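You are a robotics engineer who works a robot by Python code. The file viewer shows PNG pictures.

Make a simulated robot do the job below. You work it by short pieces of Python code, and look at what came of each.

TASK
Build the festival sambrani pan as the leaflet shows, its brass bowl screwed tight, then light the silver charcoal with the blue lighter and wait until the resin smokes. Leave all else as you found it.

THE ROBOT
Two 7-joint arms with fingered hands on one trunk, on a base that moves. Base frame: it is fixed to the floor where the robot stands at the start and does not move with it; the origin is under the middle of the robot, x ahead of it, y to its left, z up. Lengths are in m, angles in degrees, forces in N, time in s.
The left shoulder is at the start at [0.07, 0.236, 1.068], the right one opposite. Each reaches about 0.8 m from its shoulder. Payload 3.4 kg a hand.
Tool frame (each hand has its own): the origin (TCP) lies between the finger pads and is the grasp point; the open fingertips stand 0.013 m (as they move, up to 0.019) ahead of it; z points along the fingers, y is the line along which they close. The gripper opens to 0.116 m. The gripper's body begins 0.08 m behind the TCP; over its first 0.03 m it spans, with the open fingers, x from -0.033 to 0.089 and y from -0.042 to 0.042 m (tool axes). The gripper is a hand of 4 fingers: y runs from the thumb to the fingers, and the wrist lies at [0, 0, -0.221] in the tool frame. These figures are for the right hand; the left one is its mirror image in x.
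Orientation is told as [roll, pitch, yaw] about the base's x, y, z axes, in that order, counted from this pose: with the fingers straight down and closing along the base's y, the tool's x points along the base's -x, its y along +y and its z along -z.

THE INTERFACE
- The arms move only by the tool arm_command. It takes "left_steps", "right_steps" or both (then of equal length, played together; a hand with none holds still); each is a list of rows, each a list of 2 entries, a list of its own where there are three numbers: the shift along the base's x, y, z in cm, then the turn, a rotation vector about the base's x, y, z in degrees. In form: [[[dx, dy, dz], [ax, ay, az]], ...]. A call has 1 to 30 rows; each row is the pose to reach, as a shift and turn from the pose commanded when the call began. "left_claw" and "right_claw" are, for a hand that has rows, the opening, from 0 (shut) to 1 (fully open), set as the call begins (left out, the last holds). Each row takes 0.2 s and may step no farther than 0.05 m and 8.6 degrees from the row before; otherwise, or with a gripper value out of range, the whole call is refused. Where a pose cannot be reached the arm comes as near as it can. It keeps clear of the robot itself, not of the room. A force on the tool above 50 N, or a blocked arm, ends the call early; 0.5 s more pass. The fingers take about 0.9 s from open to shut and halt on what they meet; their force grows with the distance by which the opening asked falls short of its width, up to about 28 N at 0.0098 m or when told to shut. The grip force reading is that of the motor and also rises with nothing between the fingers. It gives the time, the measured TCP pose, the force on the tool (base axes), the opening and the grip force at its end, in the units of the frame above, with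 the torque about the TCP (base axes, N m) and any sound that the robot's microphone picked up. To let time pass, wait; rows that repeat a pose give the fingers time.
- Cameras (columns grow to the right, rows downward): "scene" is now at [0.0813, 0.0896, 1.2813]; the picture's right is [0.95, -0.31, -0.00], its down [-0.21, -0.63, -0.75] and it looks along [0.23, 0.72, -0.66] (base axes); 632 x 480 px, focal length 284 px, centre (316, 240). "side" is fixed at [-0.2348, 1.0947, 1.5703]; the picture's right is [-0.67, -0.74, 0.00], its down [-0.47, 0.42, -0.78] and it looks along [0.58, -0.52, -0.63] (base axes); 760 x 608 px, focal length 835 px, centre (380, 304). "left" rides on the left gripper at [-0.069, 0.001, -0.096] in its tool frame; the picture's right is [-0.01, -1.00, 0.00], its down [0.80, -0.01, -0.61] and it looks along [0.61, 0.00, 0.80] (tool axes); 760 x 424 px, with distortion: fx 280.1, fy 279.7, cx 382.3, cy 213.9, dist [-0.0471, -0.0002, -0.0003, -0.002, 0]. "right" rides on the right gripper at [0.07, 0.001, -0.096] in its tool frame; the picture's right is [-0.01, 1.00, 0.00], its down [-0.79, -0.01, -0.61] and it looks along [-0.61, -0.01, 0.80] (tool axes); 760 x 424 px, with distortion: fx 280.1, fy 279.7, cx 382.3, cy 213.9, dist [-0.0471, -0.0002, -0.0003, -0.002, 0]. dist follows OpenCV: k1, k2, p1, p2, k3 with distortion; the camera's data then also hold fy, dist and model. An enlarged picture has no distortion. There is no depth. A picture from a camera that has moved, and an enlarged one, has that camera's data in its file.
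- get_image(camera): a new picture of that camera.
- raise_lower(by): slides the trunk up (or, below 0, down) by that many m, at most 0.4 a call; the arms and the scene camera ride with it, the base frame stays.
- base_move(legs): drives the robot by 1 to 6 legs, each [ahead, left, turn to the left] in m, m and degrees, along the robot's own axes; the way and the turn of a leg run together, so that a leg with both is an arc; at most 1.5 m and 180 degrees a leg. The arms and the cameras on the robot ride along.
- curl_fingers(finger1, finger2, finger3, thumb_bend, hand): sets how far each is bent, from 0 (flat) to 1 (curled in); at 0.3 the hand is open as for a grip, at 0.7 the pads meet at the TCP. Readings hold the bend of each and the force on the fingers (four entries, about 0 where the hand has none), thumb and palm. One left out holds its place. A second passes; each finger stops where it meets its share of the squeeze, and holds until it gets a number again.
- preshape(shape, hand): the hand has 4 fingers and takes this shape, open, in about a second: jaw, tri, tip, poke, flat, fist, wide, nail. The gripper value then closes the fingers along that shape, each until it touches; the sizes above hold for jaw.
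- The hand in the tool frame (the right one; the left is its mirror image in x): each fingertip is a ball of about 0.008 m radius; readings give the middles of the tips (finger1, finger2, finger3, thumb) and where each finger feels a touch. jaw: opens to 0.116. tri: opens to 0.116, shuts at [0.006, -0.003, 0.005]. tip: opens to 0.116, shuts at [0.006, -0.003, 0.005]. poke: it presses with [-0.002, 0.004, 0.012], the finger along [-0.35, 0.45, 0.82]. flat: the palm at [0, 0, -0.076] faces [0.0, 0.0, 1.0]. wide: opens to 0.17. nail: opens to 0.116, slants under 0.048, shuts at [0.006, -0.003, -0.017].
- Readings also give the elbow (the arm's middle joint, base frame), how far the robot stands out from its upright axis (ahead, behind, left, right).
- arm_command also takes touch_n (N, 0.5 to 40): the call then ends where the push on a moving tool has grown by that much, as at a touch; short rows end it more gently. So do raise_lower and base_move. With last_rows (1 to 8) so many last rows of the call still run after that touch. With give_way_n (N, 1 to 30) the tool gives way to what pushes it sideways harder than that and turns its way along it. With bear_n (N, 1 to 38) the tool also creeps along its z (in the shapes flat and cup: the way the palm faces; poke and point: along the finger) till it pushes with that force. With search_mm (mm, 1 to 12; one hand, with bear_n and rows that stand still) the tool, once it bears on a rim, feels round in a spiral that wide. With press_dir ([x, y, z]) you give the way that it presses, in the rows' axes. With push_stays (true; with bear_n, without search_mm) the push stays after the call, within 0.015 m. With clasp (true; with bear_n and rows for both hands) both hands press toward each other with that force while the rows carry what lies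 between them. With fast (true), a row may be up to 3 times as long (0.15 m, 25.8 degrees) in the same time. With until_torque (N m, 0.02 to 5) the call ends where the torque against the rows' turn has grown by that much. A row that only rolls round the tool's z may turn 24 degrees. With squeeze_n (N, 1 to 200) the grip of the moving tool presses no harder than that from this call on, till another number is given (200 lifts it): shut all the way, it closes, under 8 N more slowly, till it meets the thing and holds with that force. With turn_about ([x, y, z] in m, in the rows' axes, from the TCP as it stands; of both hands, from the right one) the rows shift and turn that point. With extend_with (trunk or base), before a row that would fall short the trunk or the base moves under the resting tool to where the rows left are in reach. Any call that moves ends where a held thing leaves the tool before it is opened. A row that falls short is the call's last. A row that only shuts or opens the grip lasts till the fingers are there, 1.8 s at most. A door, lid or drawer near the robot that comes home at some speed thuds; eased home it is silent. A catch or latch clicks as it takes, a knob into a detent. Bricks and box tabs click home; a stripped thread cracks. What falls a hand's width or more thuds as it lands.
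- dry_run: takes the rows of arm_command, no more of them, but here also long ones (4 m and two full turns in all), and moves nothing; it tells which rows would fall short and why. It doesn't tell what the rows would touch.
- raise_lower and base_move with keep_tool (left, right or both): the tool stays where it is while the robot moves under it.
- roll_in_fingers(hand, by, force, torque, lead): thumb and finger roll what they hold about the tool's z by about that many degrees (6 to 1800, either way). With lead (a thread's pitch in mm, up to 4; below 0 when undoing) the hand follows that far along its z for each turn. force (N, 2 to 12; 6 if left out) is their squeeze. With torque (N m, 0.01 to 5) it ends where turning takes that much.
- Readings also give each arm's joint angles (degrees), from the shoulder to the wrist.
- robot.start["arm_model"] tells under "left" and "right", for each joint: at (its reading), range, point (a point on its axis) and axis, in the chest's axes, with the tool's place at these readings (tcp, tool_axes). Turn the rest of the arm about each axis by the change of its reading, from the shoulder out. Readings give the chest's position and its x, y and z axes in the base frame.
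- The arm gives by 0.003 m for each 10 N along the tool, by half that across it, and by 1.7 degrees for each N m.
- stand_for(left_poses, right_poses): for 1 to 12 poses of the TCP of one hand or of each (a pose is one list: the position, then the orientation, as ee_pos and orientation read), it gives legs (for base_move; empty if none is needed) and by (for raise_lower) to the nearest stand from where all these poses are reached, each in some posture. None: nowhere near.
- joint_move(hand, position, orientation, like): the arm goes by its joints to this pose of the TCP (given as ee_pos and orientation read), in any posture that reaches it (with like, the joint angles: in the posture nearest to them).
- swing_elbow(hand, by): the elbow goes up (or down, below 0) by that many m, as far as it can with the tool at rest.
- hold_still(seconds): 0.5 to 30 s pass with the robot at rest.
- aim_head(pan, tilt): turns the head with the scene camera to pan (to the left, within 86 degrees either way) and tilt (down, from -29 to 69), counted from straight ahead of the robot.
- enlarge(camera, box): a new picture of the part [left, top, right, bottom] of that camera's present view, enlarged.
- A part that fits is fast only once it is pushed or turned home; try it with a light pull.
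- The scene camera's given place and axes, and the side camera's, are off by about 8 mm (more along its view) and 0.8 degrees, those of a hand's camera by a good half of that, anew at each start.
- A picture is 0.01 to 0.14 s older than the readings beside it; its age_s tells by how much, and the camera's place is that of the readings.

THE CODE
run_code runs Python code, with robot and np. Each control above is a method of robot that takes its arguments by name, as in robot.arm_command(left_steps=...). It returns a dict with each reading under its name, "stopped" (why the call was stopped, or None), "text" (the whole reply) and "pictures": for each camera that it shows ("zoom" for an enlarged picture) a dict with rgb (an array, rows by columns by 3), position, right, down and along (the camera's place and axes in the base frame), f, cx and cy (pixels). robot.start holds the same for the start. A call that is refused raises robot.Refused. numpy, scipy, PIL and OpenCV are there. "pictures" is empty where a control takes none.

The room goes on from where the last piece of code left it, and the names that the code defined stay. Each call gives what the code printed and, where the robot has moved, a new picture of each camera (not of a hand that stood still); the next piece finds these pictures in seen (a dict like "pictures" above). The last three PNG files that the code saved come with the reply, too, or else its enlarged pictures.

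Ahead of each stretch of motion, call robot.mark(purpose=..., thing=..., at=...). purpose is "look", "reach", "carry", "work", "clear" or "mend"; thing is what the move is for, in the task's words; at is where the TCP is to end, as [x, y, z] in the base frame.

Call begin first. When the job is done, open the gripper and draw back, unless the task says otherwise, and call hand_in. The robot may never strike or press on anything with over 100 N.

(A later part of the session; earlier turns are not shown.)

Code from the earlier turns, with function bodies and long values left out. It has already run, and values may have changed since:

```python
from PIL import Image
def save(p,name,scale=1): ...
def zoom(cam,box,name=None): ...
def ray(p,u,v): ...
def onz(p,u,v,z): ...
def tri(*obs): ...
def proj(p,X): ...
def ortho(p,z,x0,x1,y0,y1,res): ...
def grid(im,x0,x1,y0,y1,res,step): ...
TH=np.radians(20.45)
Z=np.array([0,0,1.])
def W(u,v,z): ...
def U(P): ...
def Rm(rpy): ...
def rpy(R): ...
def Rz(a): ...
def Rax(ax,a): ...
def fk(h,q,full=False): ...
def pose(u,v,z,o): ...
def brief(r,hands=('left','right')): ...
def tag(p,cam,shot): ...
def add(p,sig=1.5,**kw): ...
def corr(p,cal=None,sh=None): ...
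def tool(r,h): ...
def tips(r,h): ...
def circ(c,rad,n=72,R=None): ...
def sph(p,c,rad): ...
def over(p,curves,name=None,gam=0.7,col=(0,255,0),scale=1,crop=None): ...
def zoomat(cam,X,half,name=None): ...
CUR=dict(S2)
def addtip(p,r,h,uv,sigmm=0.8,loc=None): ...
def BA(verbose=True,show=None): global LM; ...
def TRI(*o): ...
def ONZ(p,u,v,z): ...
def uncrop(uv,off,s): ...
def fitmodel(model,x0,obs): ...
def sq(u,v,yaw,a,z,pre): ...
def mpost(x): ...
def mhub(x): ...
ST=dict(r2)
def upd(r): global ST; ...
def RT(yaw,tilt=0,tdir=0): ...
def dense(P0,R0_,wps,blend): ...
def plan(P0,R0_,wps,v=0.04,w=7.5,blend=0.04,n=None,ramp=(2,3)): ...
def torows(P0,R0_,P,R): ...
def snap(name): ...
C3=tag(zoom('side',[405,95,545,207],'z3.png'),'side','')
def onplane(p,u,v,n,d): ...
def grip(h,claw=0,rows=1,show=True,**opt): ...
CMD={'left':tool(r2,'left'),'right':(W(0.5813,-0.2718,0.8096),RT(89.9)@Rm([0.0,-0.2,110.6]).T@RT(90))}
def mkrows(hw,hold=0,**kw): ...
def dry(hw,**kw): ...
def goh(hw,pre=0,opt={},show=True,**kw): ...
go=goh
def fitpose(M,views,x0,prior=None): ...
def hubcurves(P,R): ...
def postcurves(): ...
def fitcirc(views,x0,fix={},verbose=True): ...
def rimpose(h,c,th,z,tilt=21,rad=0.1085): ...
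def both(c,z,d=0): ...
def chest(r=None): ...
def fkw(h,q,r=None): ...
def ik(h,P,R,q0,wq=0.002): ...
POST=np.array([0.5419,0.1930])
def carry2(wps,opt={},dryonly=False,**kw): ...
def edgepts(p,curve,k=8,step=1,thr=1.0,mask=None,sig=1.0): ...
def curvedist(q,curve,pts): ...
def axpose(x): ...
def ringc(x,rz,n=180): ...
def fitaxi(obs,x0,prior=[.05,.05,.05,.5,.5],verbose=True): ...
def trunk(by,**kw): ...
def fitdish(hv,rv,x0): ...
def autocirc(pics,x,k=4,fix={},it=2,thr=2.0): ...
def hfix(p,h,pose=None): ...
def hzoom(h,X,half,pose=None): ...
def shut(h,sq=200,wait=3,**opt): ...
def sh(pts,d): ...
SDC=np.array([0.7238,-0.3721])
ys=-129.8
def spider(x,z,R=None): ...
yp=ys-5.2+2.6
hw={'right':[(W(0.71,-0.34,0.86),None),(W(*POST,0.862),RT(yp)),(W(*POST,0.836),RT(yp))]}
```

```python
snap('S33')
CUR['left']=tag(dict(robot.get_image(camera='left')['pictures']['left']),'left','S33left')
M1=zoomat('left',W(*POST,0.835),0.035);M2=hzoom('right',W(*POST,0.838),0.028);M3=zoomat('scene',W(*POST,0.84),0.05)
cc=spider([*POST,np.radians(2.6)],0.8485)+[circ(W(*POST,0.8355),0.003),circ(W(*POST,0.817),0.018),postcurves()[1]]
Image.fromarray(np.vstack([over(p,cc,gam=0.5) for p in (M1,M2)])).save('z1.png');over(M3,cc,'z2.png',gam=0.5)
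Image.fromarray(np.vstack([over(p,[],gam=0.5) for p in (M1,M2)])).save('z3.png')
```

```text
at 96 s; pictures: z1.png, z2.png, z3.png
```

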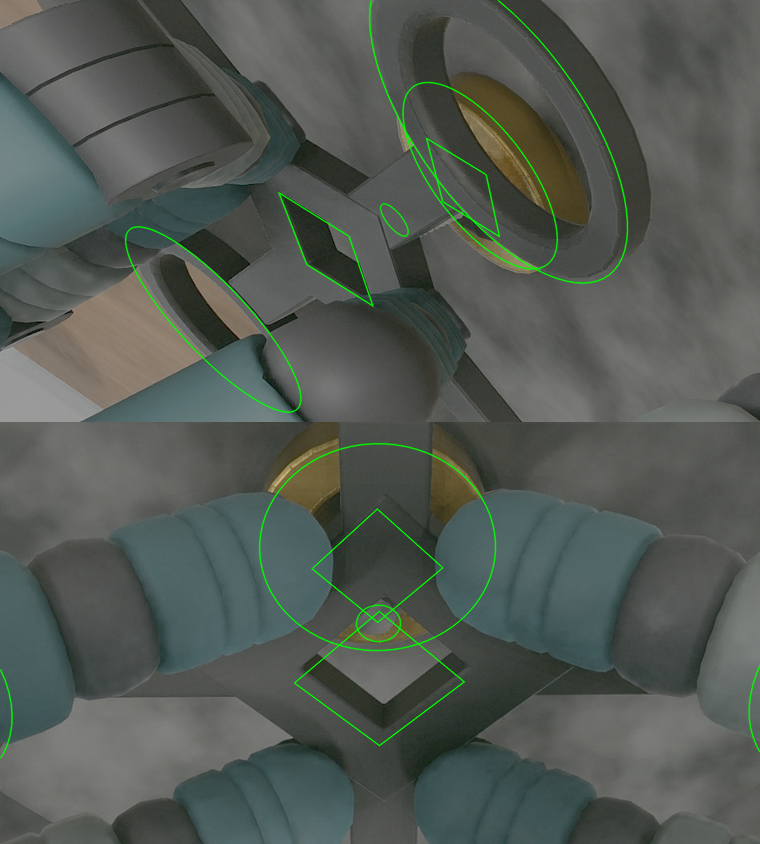

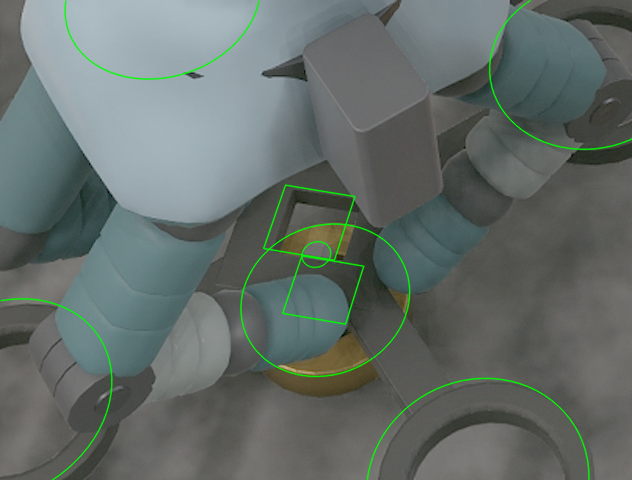

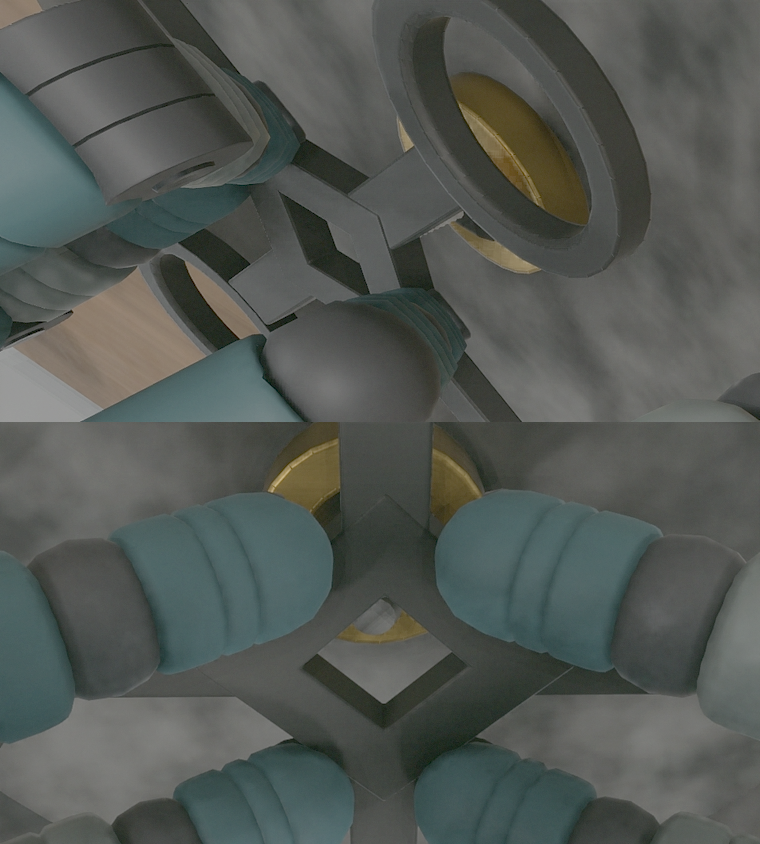

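```python
P0=CMD['right'][0];d=W(-0.0004,0.0004,0)
r=go({'right':[(P0+d-0.008*Z,None),(P0+d-0.027*Z,None)]},v=0.004,blend=0.003,opt=dict(touch_n=5))
```

```text
t 98.1 stopped: stopped in row 9 (right hand): the force on the tool changed by as much as was asked; the commanded pose now lies on the row's line, as far along as the tool got base [0.1301, 0.0803, 20.7] chest z 1.1314
  right U [0.5414 0.1925 0.8113] rpy [0.1, -0.4, -111.9] F [-1.0, 0.6, -0.8] Tq [0.0, -0.02, 0.01] w 0.0095 gf 11.8 ff [12.6, 13.0, 10.6, 0.0, 16.2, 0.1] q [67.4, -16.3, -83.1, 64.3, 64.7, -92.3, 121.3]
  >> ["right joints allow a turn about the tool's z of: [50.0, -290.0]", "stopped in row 9 (right hand): the force on the tool changed by as much as was asked; the commanded pose now lies on the row's line, as far along as the tool got"]
   off mm [-0.1 -0.9  2.3] deg [-0.4  0.2  0.1] tips [[0.0194, 0.0143, -0.0168], [-0.0188, 0.0132, -0.0174], [-0.0198, -0.0112, -0.0167], [0.0194, -0.0127, -0.0172]] touch [[0.0141, 0.0107, -0.0085], [-0.0137, 0.01, -0.0085], [-0.0143, -0.0074, -0.0085], [0.0138, -0.0099, -0.0089]]
at 98 s; pictures: scene, right, side
```

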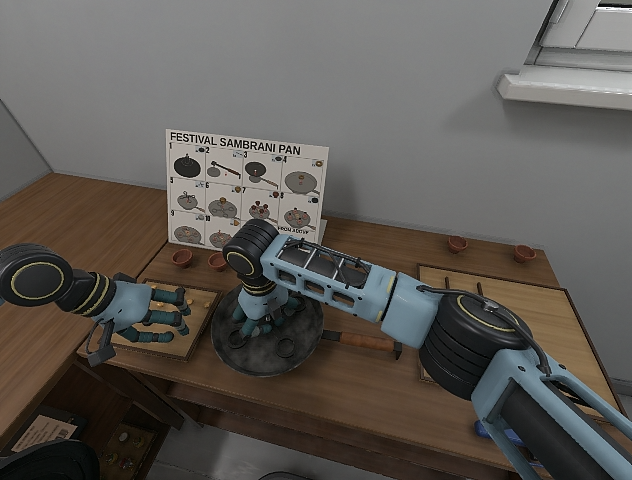

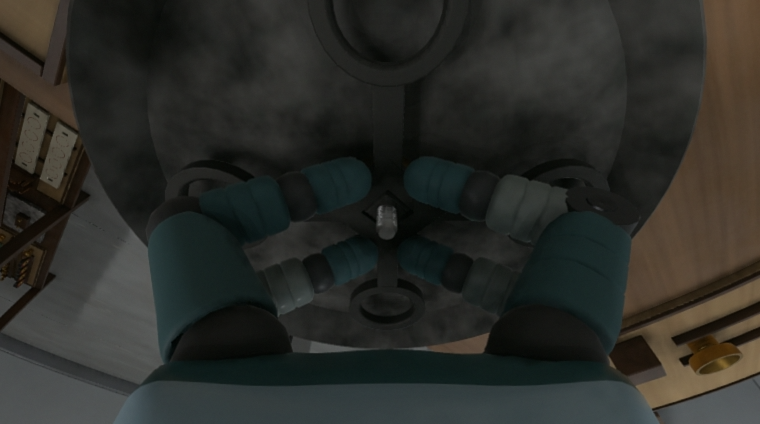

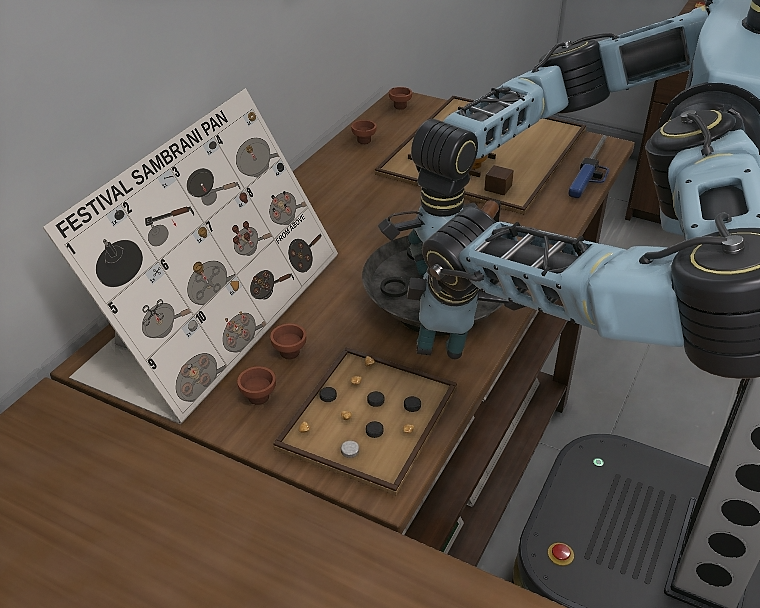

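```python
snap('S34')
CMD['right']=(W(POST[0]-0.0004,POST[1]+0.0004,0.8113),RT(yp))
BWC=np.array([0.6561,-0.2262])
hw={'right':[(W(*POST,0.86),RT(yp+4)),(W(0.6,-0.02,0.875),RT(-60)),(W(*BWC,0.845),RT(5))]}
dry({'right':hw['right']+[(W(*BWC,0.796),None)]})
robot.mark(purpose='reach',thing='brass bowl',at=W(*BWC,0.796).tolist())
r=go(hw,pre=1,opt=dict(right_claw=0.19),blend=0.025,v=0.04,w=8.2)
r=upd(robot.preshape(shape='jaw',hand='right'));brief(r,['right'])
```

```text
23 rows: ['every row is in reach'] []
t 104.1 stopped: None base [0.1301, 0.0802, 20.7] chest z 1.1308
  right U [ 0.6553 -0.2274  0.846 ] rpy [0.2, -0.3, 25.5] F [0.5, -0.5, 0.3] Tq [0.0, -0.01, 0.01] w 0.0223 gf 0.0 ff [0.0, 0.0, 0.0, 0.0, 0.0, 0.0] q [72.6, 52.2, -78.1, 93.7, 79.2, -88.2, -54.4]
  >> ["right joints allow a turn about the tool's z of: [230.0, -110.0]"]
   off mm [-0.8 -1.2  1. ] deg [ 0.2 -0.3  0.1] tips [[0.019, 0.0186, -0.0175], [-0.0191, 0.0187, -0.0173], [-0.0191, -0.0184, -0.0169], [0.0172, -0.0204, -0.0173]] touch None
t 105.0 stopped: None base [0.1301, 0.0803, 20.7] chest z 1.1308
  right U [ 0.6553 -0.2271  0.8458] rpy [0.2, -0.3, 25.5] F [-1.0, -0.8, -0.2] Tq [0.02, -0.02, 0.02] w 0.1149 gf 0.0 ff [0.0, 0.0, 0.0, 0.0, 0.0, 0.0] q [72.6, 52.2, -78.1, 93.7, 79.2, -88.2, -54.4]
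at 105 s; pictures: scene, right, side
```

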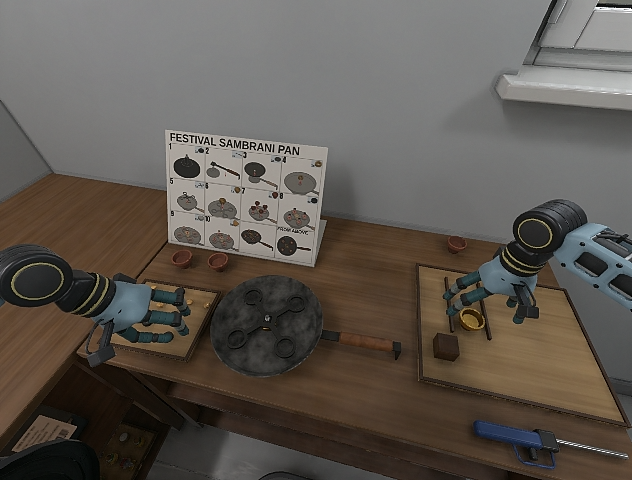

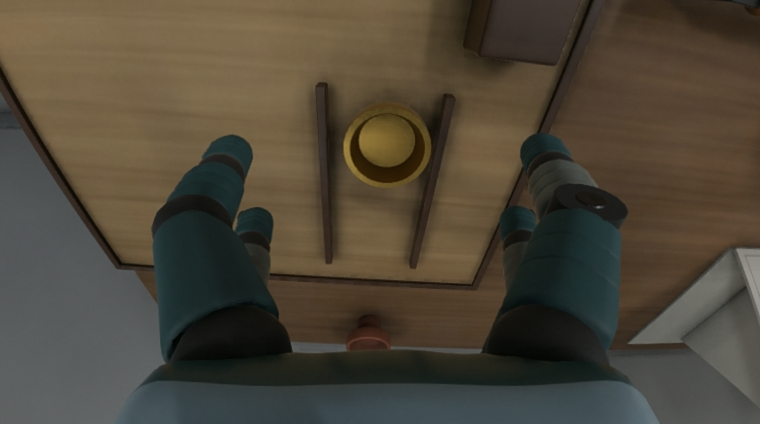

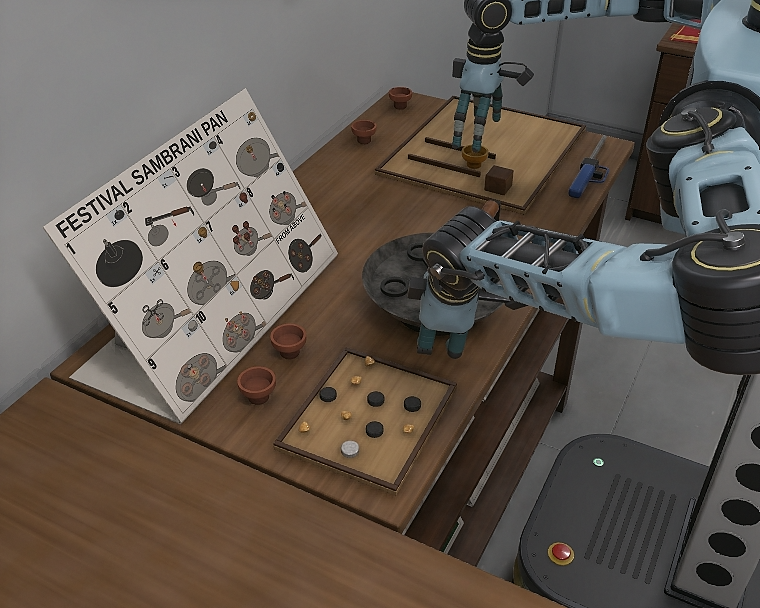

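```python
snap('S35')
CUR['left']=tag(dict(robot.get_image(camera='left')['pictures']['left']),'left','S35left')
O1=hzoom('right',W(*BWC,0.79),0.04)
b2=autocirc([O1],[*BWC,0.7965,0.025],k=8,fix=dict(r=0.025),it=3)
b3=autocirc([O1],[*BWC,0.7965,0.025],k=8,fix=dict(z=0.7965),it=3)
O2=zoomat('left',W(*POST,0.825),0.03);O3=zoomat('scene',W(*POST,0.82),0.1)
cc=spider([*POST,np.radians(2.6)],0.823)+[circ(W(*POST,0.8355),0.003)]
Image.fromarray(np.vstack([over(O1,[circ(W(*b3[:3]),b3[3])],gam=0.6),over(O2,cc,gam=0.5)])).save('z1.png');over(O3,cc,'z2.png',gam=0.5)
over(C3,[circ(W(*BWC,z),rr) for z,rr in [(0.7965,0.025),(0.786,0.025),(0.780,0.0205)]],'z3.png',crop=(290,250,470,410),scale=4)
```

```text
circle [ 0.6562 -0.225   0.796   0.025 ] sd [0.12 0.06 0.24] rms 0.94
circle [ 0.656  -0.2251  0.7965  0.0249] sd [0.06 0.06 0.04] rms 0.94
at 105 s; pictures: z1.png, z2.png, z3.png
```

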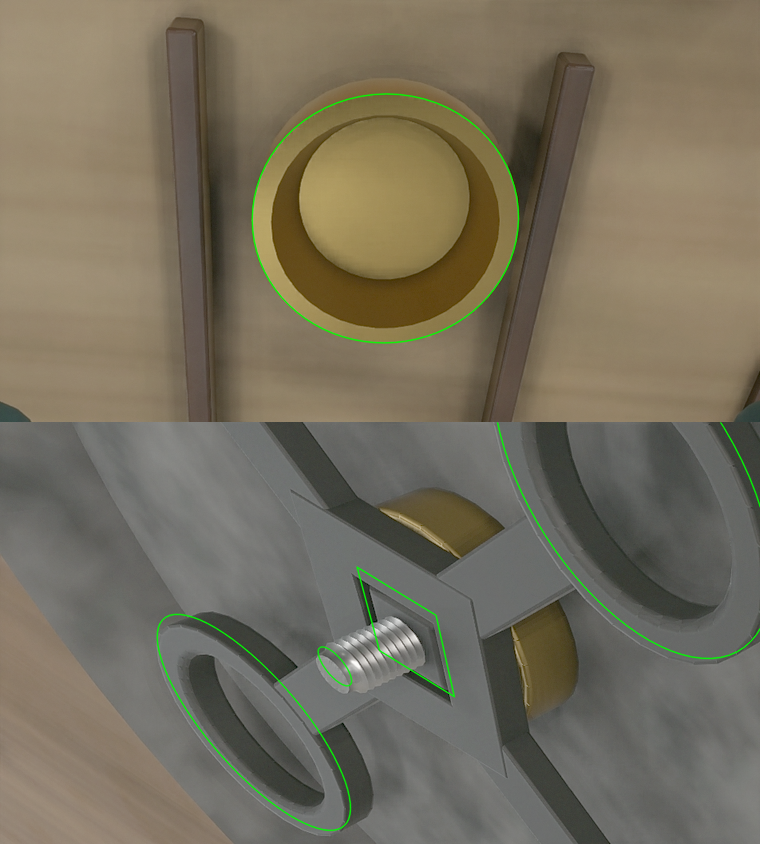

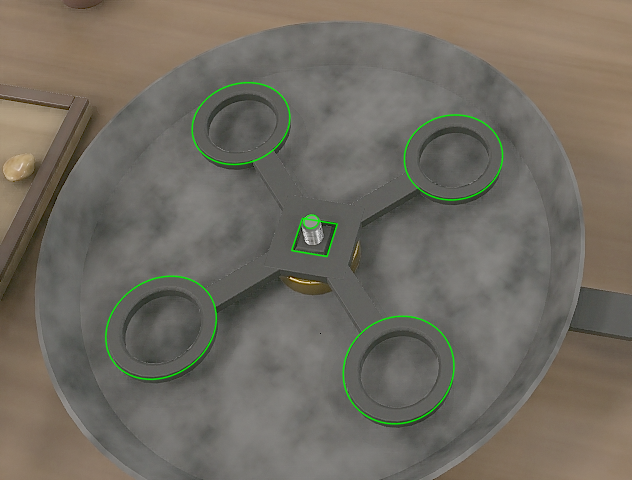

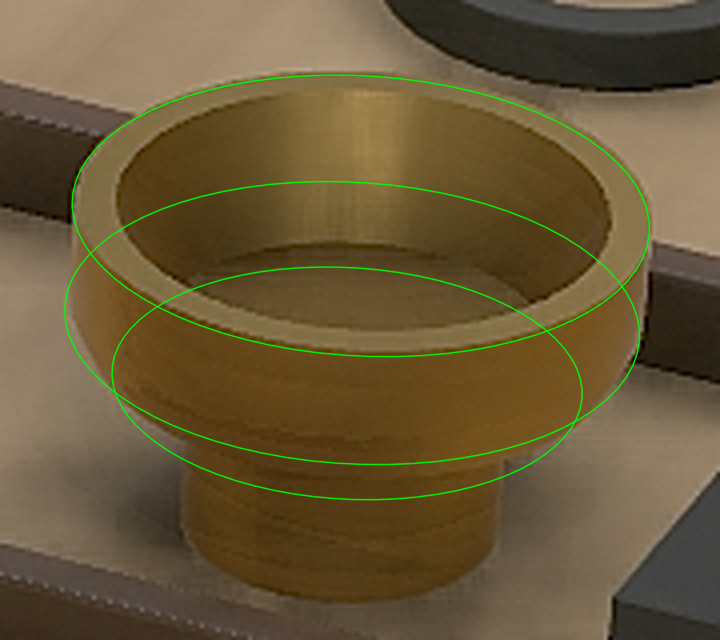

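```python
BWC=np.array([0.6560,-0.2251])
r=go({'right':[(W(*BWC,0.798),RT(12))]},opt=dict(right_claw=0.48),v=0.014)
r=shut('right',sq=15,wait=5)
```

```text
t 106.7 stopped: None base [0.1301, 0.0803, 20.7] chest z 1.1339
  right U [ 0.6558 -0.2261  0.7993] rpy [0.2, -0.2, 32.6] F [-1.0, -0.1, 0.3] Tq [-0.04, 0.0, 0.01] w 0.056 gf 0.1 ff [0.0, 0.1, 0.0, 0.0, 0.0, 0.0] q [69.4, 50.6, -81.9, 90.7, 76.9, -81.9, -62.1]
  >> ["right joints allow a turn about the tool's z of: [240.0, -110.0]"]
   off mm [-0.2 -1.   1.3] deg [ 0.2 -0.2  0.2] tips [[0.0187, 0.036, 0.0052], [-0.0186, 0.0359, 0.0056], [-0.0188, -0.0366, 0.0056], [0.0183, -0.0363, 0.0048]] touch None
t 108.6 stopped: None base [0.1301, 0.0803, 20.7] chest z 1.1338
  right U [ 0.6559 -0.2261  0.7988] rpy [0.2, -0.3, 32.6] F [-0.4, 0.6, 0.5] Tq [-0.02, 0.0, -0.01] w 0.0305 gf 15.2 ff [14.8, 13.0, 14.0, 0.0, 12.3, 0.0] q [69.4, 50.7, -81.9, 90.7, 76.9, -81.8, -62.1]
  >> ["right joints allow a turn about the tool's z of: [240.0, -110.0]"]
   tips [[0.0193, 0.0225, 0.005], [-0.0193, 0.0235, 0.0051], [-0.0187, -0.0216, 0.0039], [0.0183, -0.0207, 0.0041]] touch [[0.0162, 0.0183, 0.0051], [-0.015, 0.0182, 0.0048], [-0.0159, -0.0182, 0.0042], [0.0162, -0.0165, 0.0039]]
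at 109 s; pictures: scene, right, side
```

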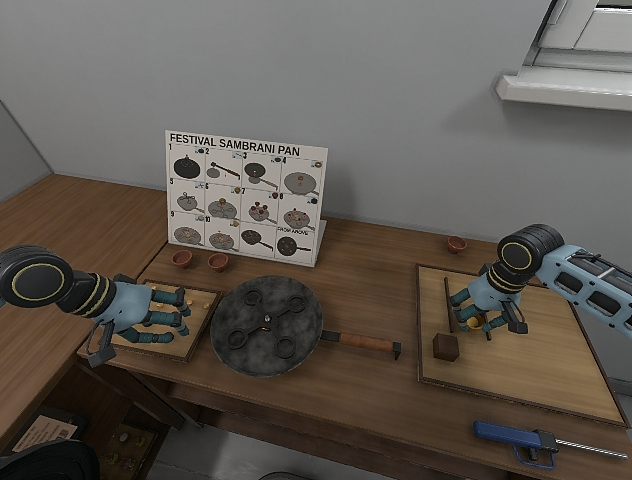

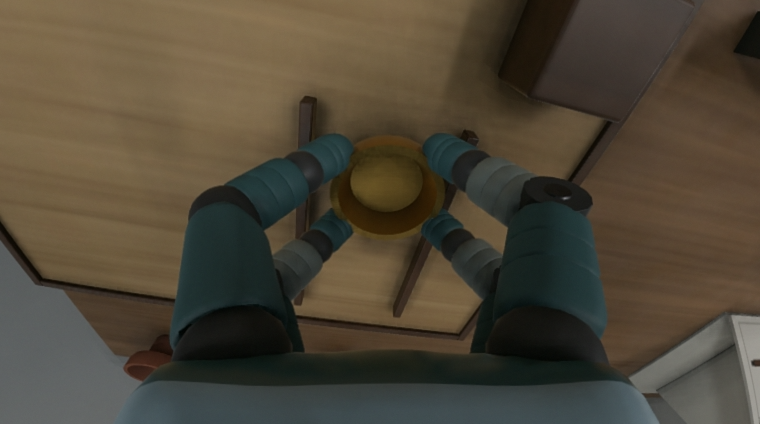

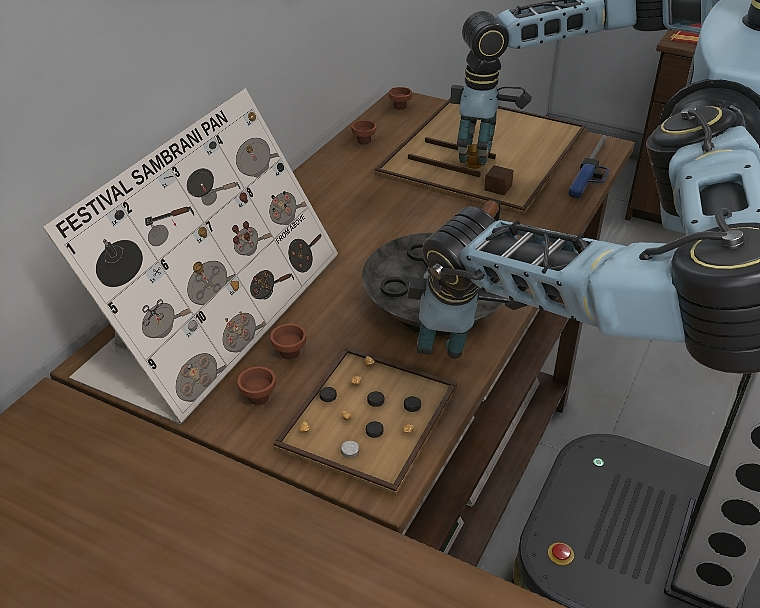

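```python
snap('S36')
hw={'right':[(W(0.652,-0.215,0.885),RT(28)),(W(*POST,0.895),RT(140)),(W(*POST,0.8735),RT(147))]}
dry({'right':hw['right']})
robot.mark(purpose='carry',thing='brass bowl',at=W(*POST,0.866).tolist())
r=go(hw,blend=0.04,v=0.036,w=8.2,ramp=(2,3))
```

```text
21 rows: ['every row is in reach'] []
t 114.1 stopped: None base [0.1301, 0.0803, 20.7] chest z 1.1306
  right U [0.5409 0.1926 0.8742] rpy [0.2, -0.4, 167.5] F [-0.4, 0.0, -2.0] Tq [-0.01, 0.0, 0.01] w 0.0301 gf 14.5 ff [15.5, 14.7, 16.3, 0.0, 14.0, 0.0] q [81.6, -15.0, -87.5, 68.2, 81.0, -91.3, -154.2]
  >> ["right joints allow a turn about the tool's z of: [330.0, -10.0]"]
   off mm [-1.  -0.4  0.7] deg [0.  0.4 0.1] tips [[0.0187, 0.0232, 0.0034], [-0.0189, 0.0231, 0.0045], [-0.0187, -0.0216, 0.0039], [0.0183, -0.0207, 0.0041]] touch [[0.016, 0.0179, 0.0042], [-0.015, 0.0186, 0.0041], [-0.0166, -0.0176, 0.0039], [0.0157, -0.0176, 0.0032]]
at 114 s; pictures: scene, right, side
```

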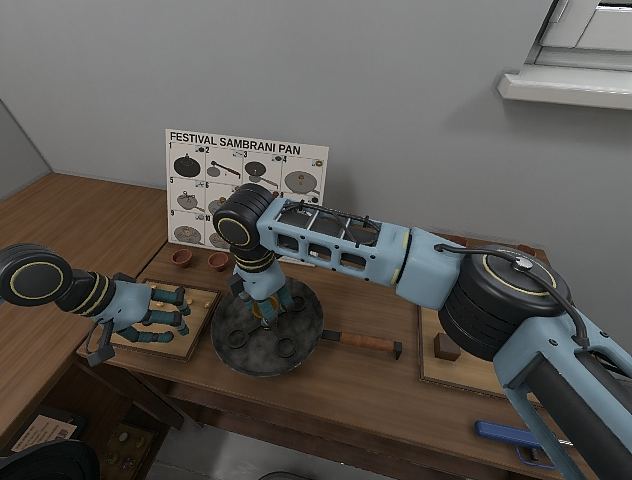

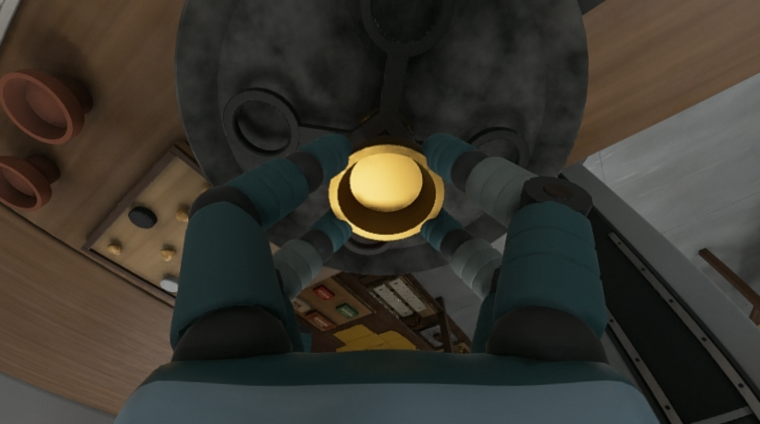

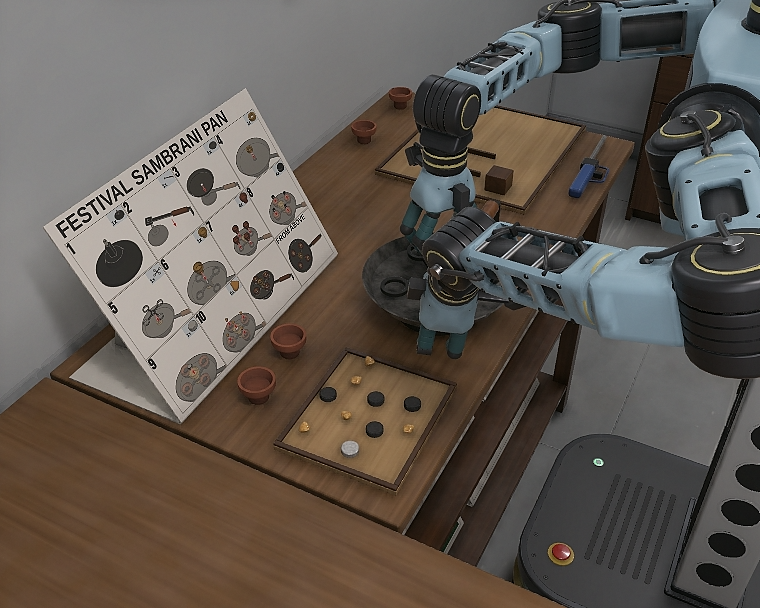

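```python
snap('S37')
CUR['left']=tag(dict(robot.get_image(camera='left')['pictures']['left']),'left','S37left')
M1=zoomat('left',W(*POST,0.845),0.035);M2=hzoom('right',W(*POST,0.855),0.04);M3=zoomat('scene',W(*POST,0.85),0.06)
def bowlc(x,y,zt): return [circ(W(x,y,zt),0.025),circ(W(x,y,zt),0.0212),circ(W(x,y,zt-0.0303),0.014)]
cc=bowlc(*POST,0.8715)+spider([*POST,np.radians(2.6)],0.823)+[circ(W(*POST,0.8355),0.003)]
Image.fromarray(np.vstack([over(p,cc,gam=0.5) for p in (M1,M2)])).save('z1.png');over(M3,cc,'z2.png',gam=0.5)
```

```text
at 114 s; pictures: z1.png, z2.png
```

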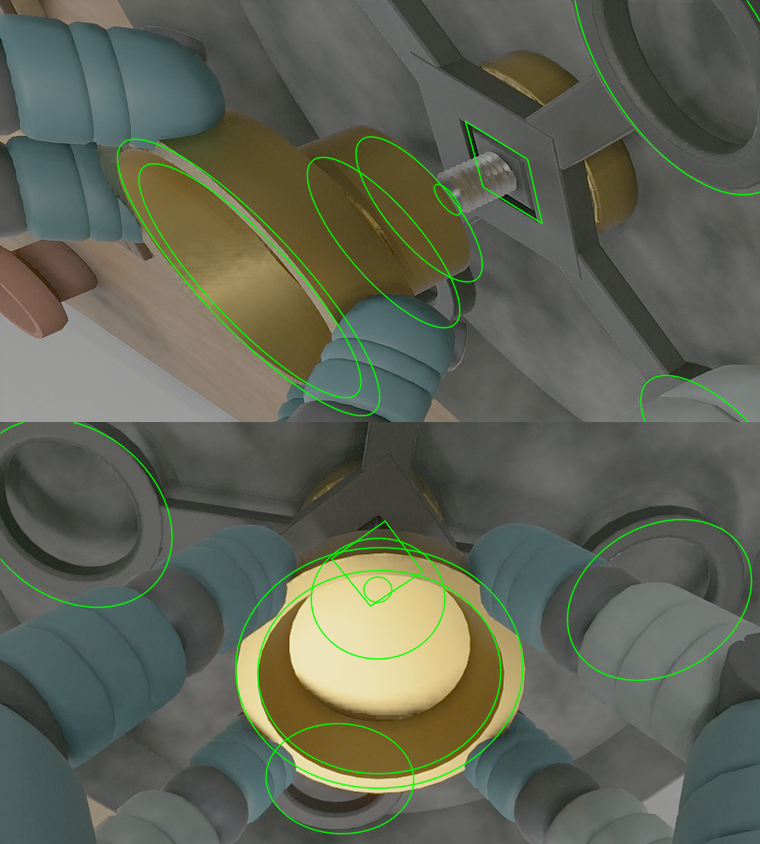

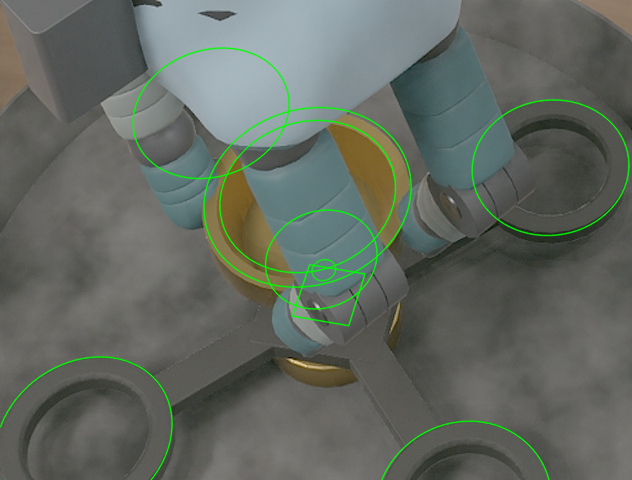

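```python
BR=(0.025,0.0303);BI=(0.0212,0.0303);BF=(0.014,0.0003)
xb=fitaxi([(M1,BF,sh([(362,125),(471,250)],(-5,-2)),2),(M2,BR,sh([(237,250),(524,250),(380,372),(385,131)],(-5,-5)),2),(M2,BI,sh([(258,255),(503,255),(380,357)],(-5,-5)),2),(M3,BR,sh([(203,218),(410,190)],(-2,0)),2)],[*POST,0.841,0,0],prior=[.05,.05,.05,.012,.012])
print((xb[:2]-POST)*1e3)
xb2=fitaxi([(M2,BR,[(237,250),(524,250),(380,372),(385,131)],1),(M2,BI,[(258,255),(503,255),(380,357)],1),(M2,(0.0164,0.018),[(290,222),(470,222),(380,297)],1.5)],[*POST,0.841,0,0],prior=[.05,.05,.05,.02,.02])
P,R=CMD['right'];print('bowl foot in tool',R.T@(axpose(xb2)[0]-P))
```

```text
axis pose [0.5396 0.193  0.8419] tilt about u,v [0.31 0.62] sd [0.43 0.42 0.36] [0.73 0.78] rms 0.9
[-2.3493  0.0218]
axis pose [0.5414 0.193  0.8424] tilt about u,v [-0.06 -0.05] sd [0.51 0.5  0.46] [0.94 0.75] rms 0.82
bowl foot in tool [-0.0004  0.0003  0.0311]
at 114 s; pictures: none, as the robot has not moved
```

```python
AX=CMD['right'][0]+W(0.002,0.0001,0)
r=go({'right':[(AX-0.003*Z,None),(AX-0.02*Z,None)]},v=0.0025,blend=0.001,opt=dict(touch_n=3.5))
CMD['right']=(np.array([AX[0],AX[1],r['right_ee_pos'][2]]),RT(147))
M1=zoomat('left',W(*POST,0.835),0.025);over(M1,[],'z1.png',gam=0.5)
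```

```text
t 116.6 stopped: stopped in row 10 (right hand): the force on the tool changed by as much as was asked; the commanded pose now lies on the row's line, as far along as the tool got base [0.1301, 0.0803, 20.7] chest z 1.1305
  right U [0.5421 0.1938 0.8606] rpy [0.2, -0.4, 167.5] F [-2.5, 0.7, -1.3] Tq [0.02, 0.02, 0.04] w 0.03 gf 14.6 ff [15.6, 16.1, 17.0, 0.0, 15.0, 0.0] q [80.2, -15.2, -88.4, 67.1, 80.0, -90.0, -154.9]
  >> ["right joints allow a turn about the tool's z of: [330.0, -10.0]", "stopped in row 10 (right hand): the force on the tool changed by as much as was asked; the commanded pose now lies on the row's line, as far along as the tool got"]
   off mm [-1.8  0.7  7.1] deg [0.  0.4 0.1] tips [[0.0187, 0.0232, 0.0034], [-0.0189, 0.0225, 0.0042], [-0.0186, -0.0231, 0.0034], [0.0183, -0.0207, 0.0041]] touch [[0.0171, 0.0177, 0.004], [-0.0149, 0.0192, 0.004], [-0.0163, -0.0183, 0.0044], [0.0167, -0.017, 0.0036]]
at 117 s; pictures: scene, right, side, z1.png
```

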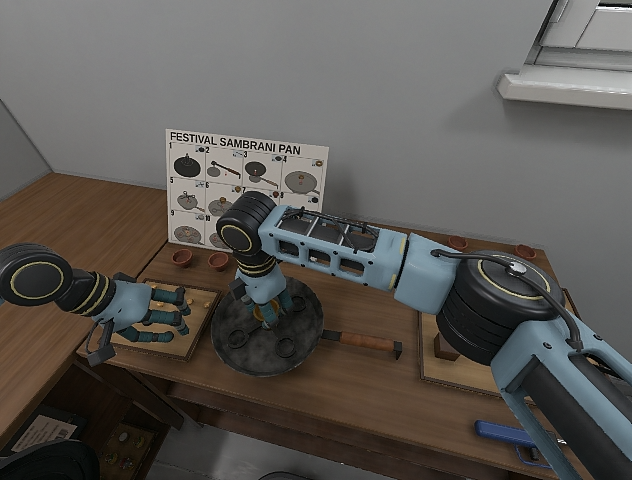

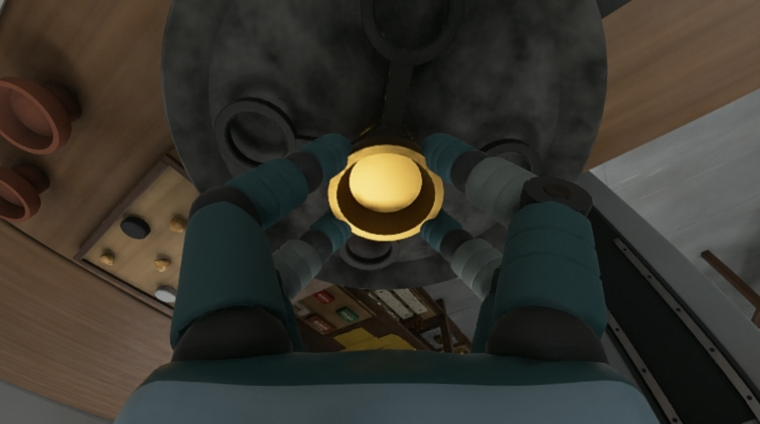

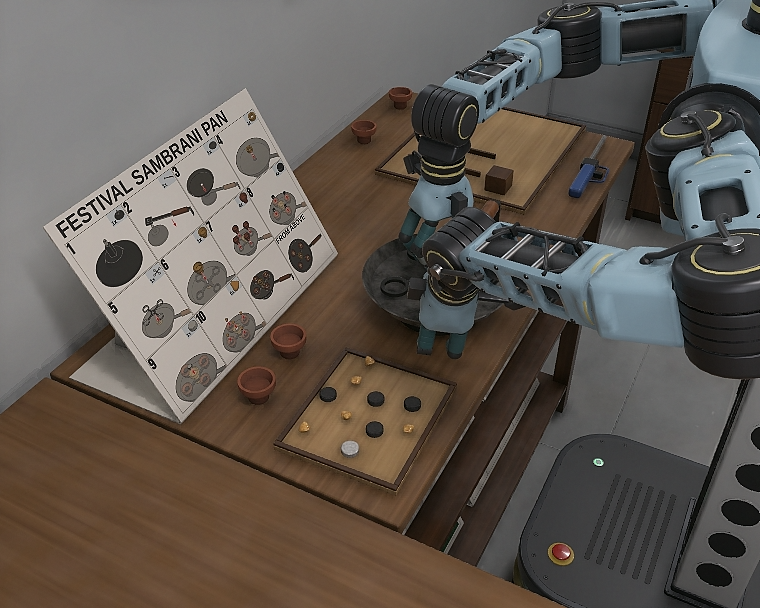

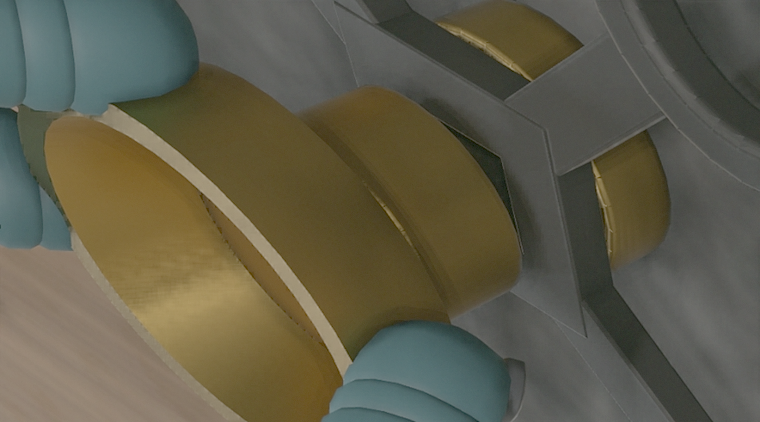

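```python
snap('S38')
def turnrows(deg,dz=0,dxy=np.zeros(3),step=22.5):
    n=1
    prof=lambda m:np.minimum(1,np.minimum((np.arange(m)+0.8)/1.6,(m-np.arange(m)-0.4)/1.6))
    while prof(n).sum()*step<abs(deg): n+=1
    c=np.cumsum(prof(n));c/=c[-1]
    return [[[float(a) for a in 100*(dxy+dz*k*Z)],[0,0,float(deg*k)]] for k in c]
def turn(h,deg,dz=0,dxy=np.zeros(3),step=22.5,pre=0,**opt):
    y0=ST[h+'_joint angles'][6]
    r=upd(robot.arm_command(**{h+'_steps':[[[0,0,0],[0,0,0]]]*pre+turnrows(deg,dz,dxy,step)},**opt));brief(r,[h])
    P,R=CMD[h];yaw=r[h+'_orientation'][2]-np.degrees(TH)
    if r['stopped'] is None and 'bear_n' not in opt: CMD[h]=(P+dxy+dz*Z,Rz(deg)@R)
    else: CMD[h]=(np.array([*(P+dxy)[:2],r[h+'_ee_pos'][2]]),RT(yaw) if r['stopped'] else Rz(deg)@R)
    print('   turned q7',round(r[h+'_joint angles'][6]-y0,1),'touch',r.get(h+'_touch'));return r
d=robot.dry_run(right_steps=turnrows(-318))['text'];print(d)
robot.mark(purpose='work',thing='brass bowl',at=CMD['right'][0].tolist())
if d.startswith('every row'): r=turn('right',-318,dxy=W(-0.0006,0,0),bear_n=3,until_torque=0.35)
```

```text
every row is in reach
right fingertips at the last pose, as now bent (base frame): [[0.469, 0.36, 0.856], [0.436, 0.341, 0.856], [0.414, 0.38, 0.856], [0.448, 0.397, 0.856]]
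t 120.4 stopped: None base [0.1301, 0.0802, 20.7] chest z 1.1291
  right U [0.5432 0.193  0.8593] rpy [0.1, -0.4, -150.7] F [-2.3, 3.9, 1.5] Tq [0.08, 0.05, 0.02] w 0.0303 gf 14.6 ff [15.1, 14.4, 17.9, 0.0, 16.5, 0.0] q [59.2, -20.0, -65.2, 66.8, 47.7, -106.9, 155.0]
  >> ["right joints allow a turn about the tool's z of: [0.0, -330.0]"]
   turned q7 309.9 touch [[0.0159, 0.0175, 0.0041], [-0.0148, 0.018, 0.0034], [-0.0164, -0.0185, 0.0043], [0.0157, -0.0173, 0.0036]]
at 120 s; pictures: scene, right, side
```

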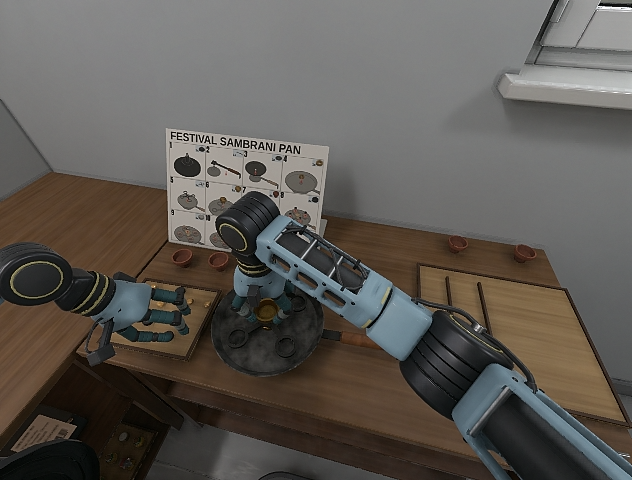

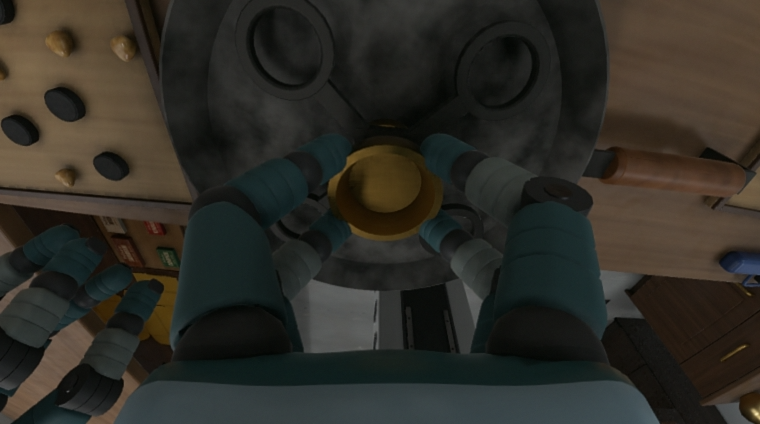

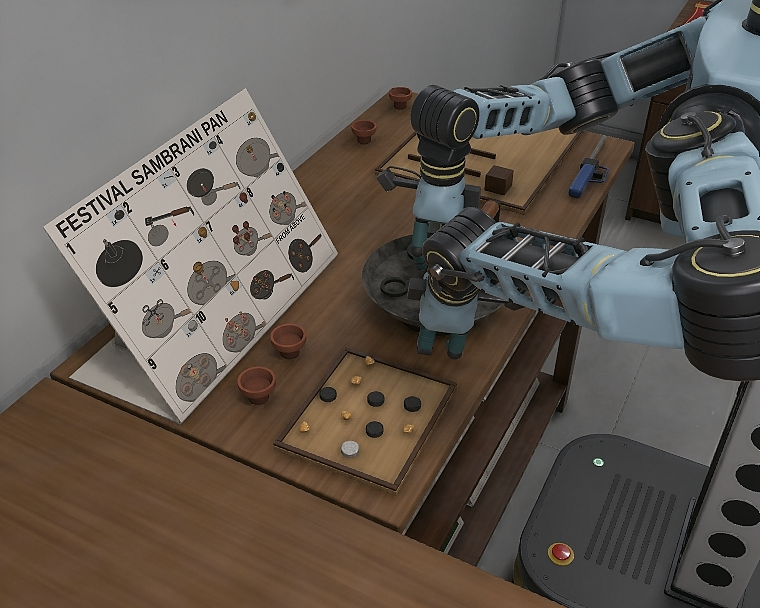

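```python
snap('S39')
M1b=zoomat('left',W(*POST,0.835),0.025)
robot.mark(purpose='work',thing='brass bowl',at=CMD['right'][0].tolist())
r=turn('right',315,dz=0.0003,dxy=W(-0.0001,0.0005,0),step=23.5,pre=1,right_claw=0.45)
M1c=zoomat('left',W(*POST,0.835),0.025)
Image.fromarray(np.vstack([over(p,[],gam=0.5) for p in (M1,M1b,M1c)])).save('z1.png')
```

```text
t 125.9 stopped: None base [0.1301, 0.0803, 20.7] chest z 1.1288
  right U [0.5433 0.1926 0.8589] rpy [0.3, -0.2, 164.8] F [0.0, -0.3, 0.6] Tq [-0.01, 0.03, 0.05] w 0.0528 gf 0.0 ff [0.1, 0.1, 0.0, 0.0, 0.0, 0.1] q [81.1, -15.2, -89.6, 66.9, 81.3, -89.2, -152.0]
  >> ["right joints allow a turn about the tool's z of: [330.0, -20.0]"]
   turned q7 -307.0 touch None
at 126 s; pictures: scene, right, side, z1.png
```

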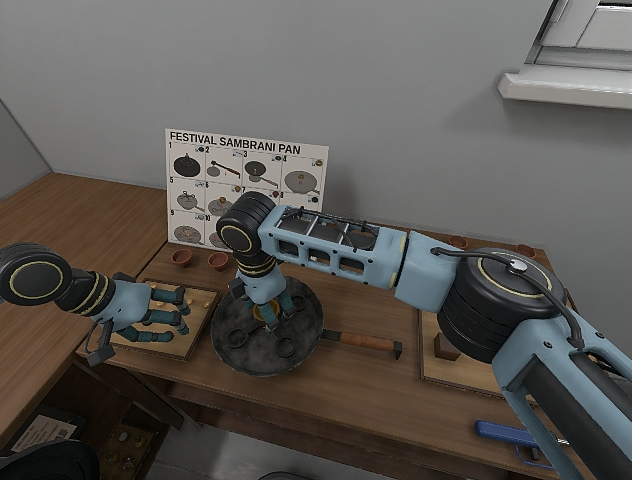

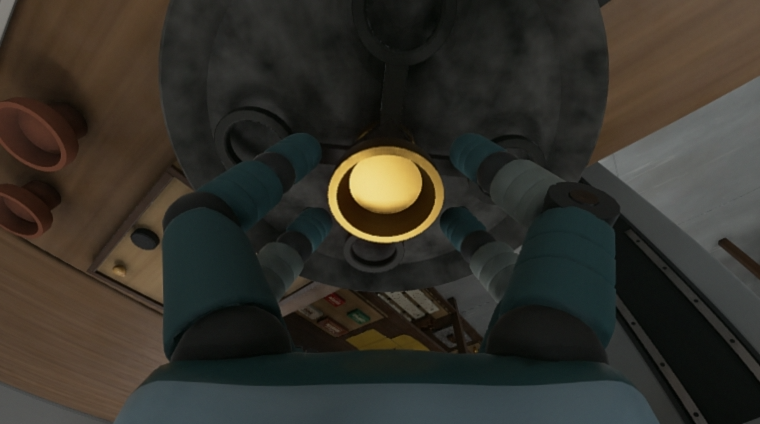

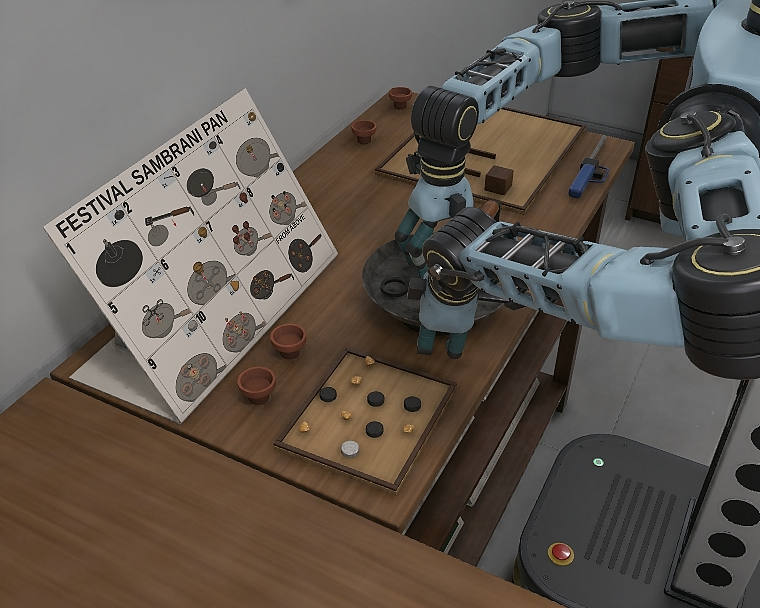

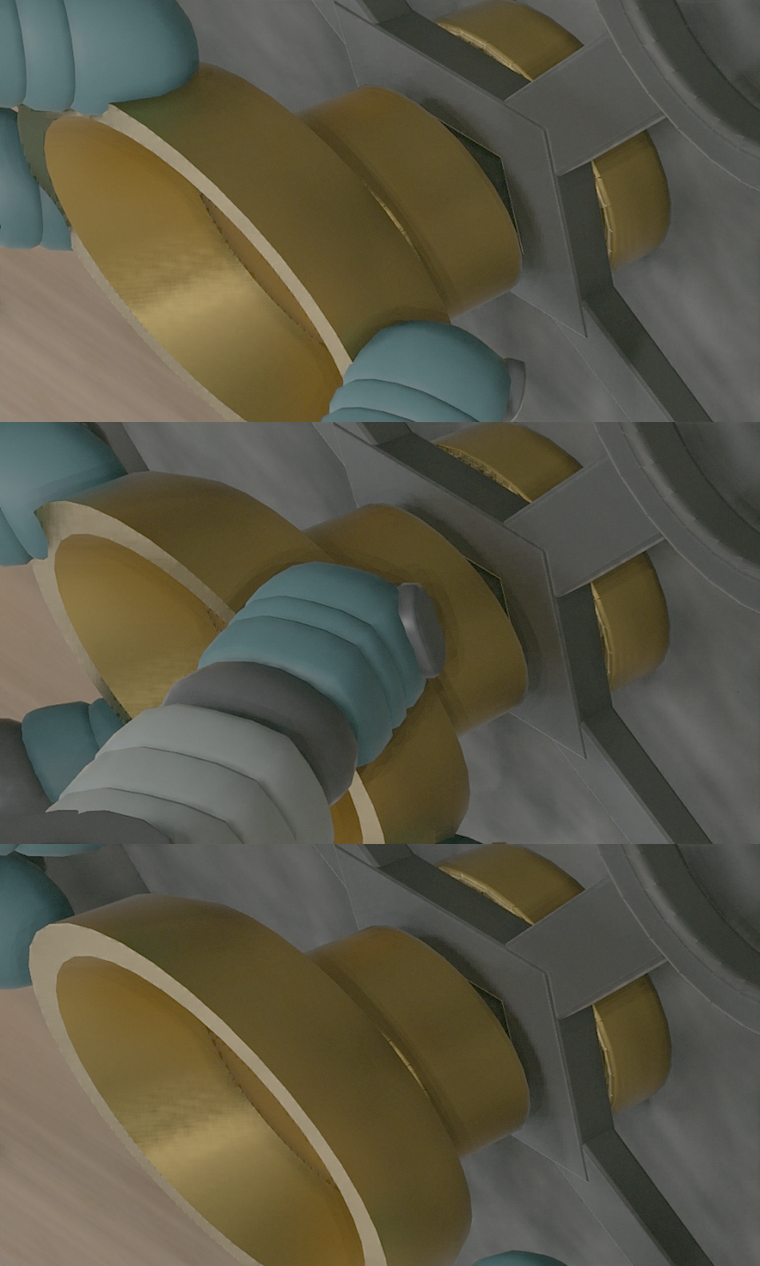

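```python
snap('S40')
M2=hzoom('right',W(*POST,0.856),0.035)
b3=autocirc([M2],[*U(CMD['right'][0])[:2],0.858,0.0212],k=10,fix=dict(r=0.0212),it=3)
print('rim minus TCP',(b3[:3]-U(CMD['right'][0]))*1e3)
over(M2,[circ(W(*b3[:3]),0.0212),circ(W(*b3[:3]),0.025)],'z1.png')
d=W(*(b3[:2]-U(CMD['right'][0])[:2]),0)
dzz=(b3[2]+0.0012)-CMD['right'][0][2]
print(d,dzz)
```

```text
circle [0.5429 0.1938 0.8601 0.0212] sd [0.1  0.08 0.18] rms 0.93
rim minus TCP [-0.2768  0.2304  0.5059]
[-0.0003  0.0001  0.    ] 0.0017059370824314968
at 126 s; pictures: z1.png
```

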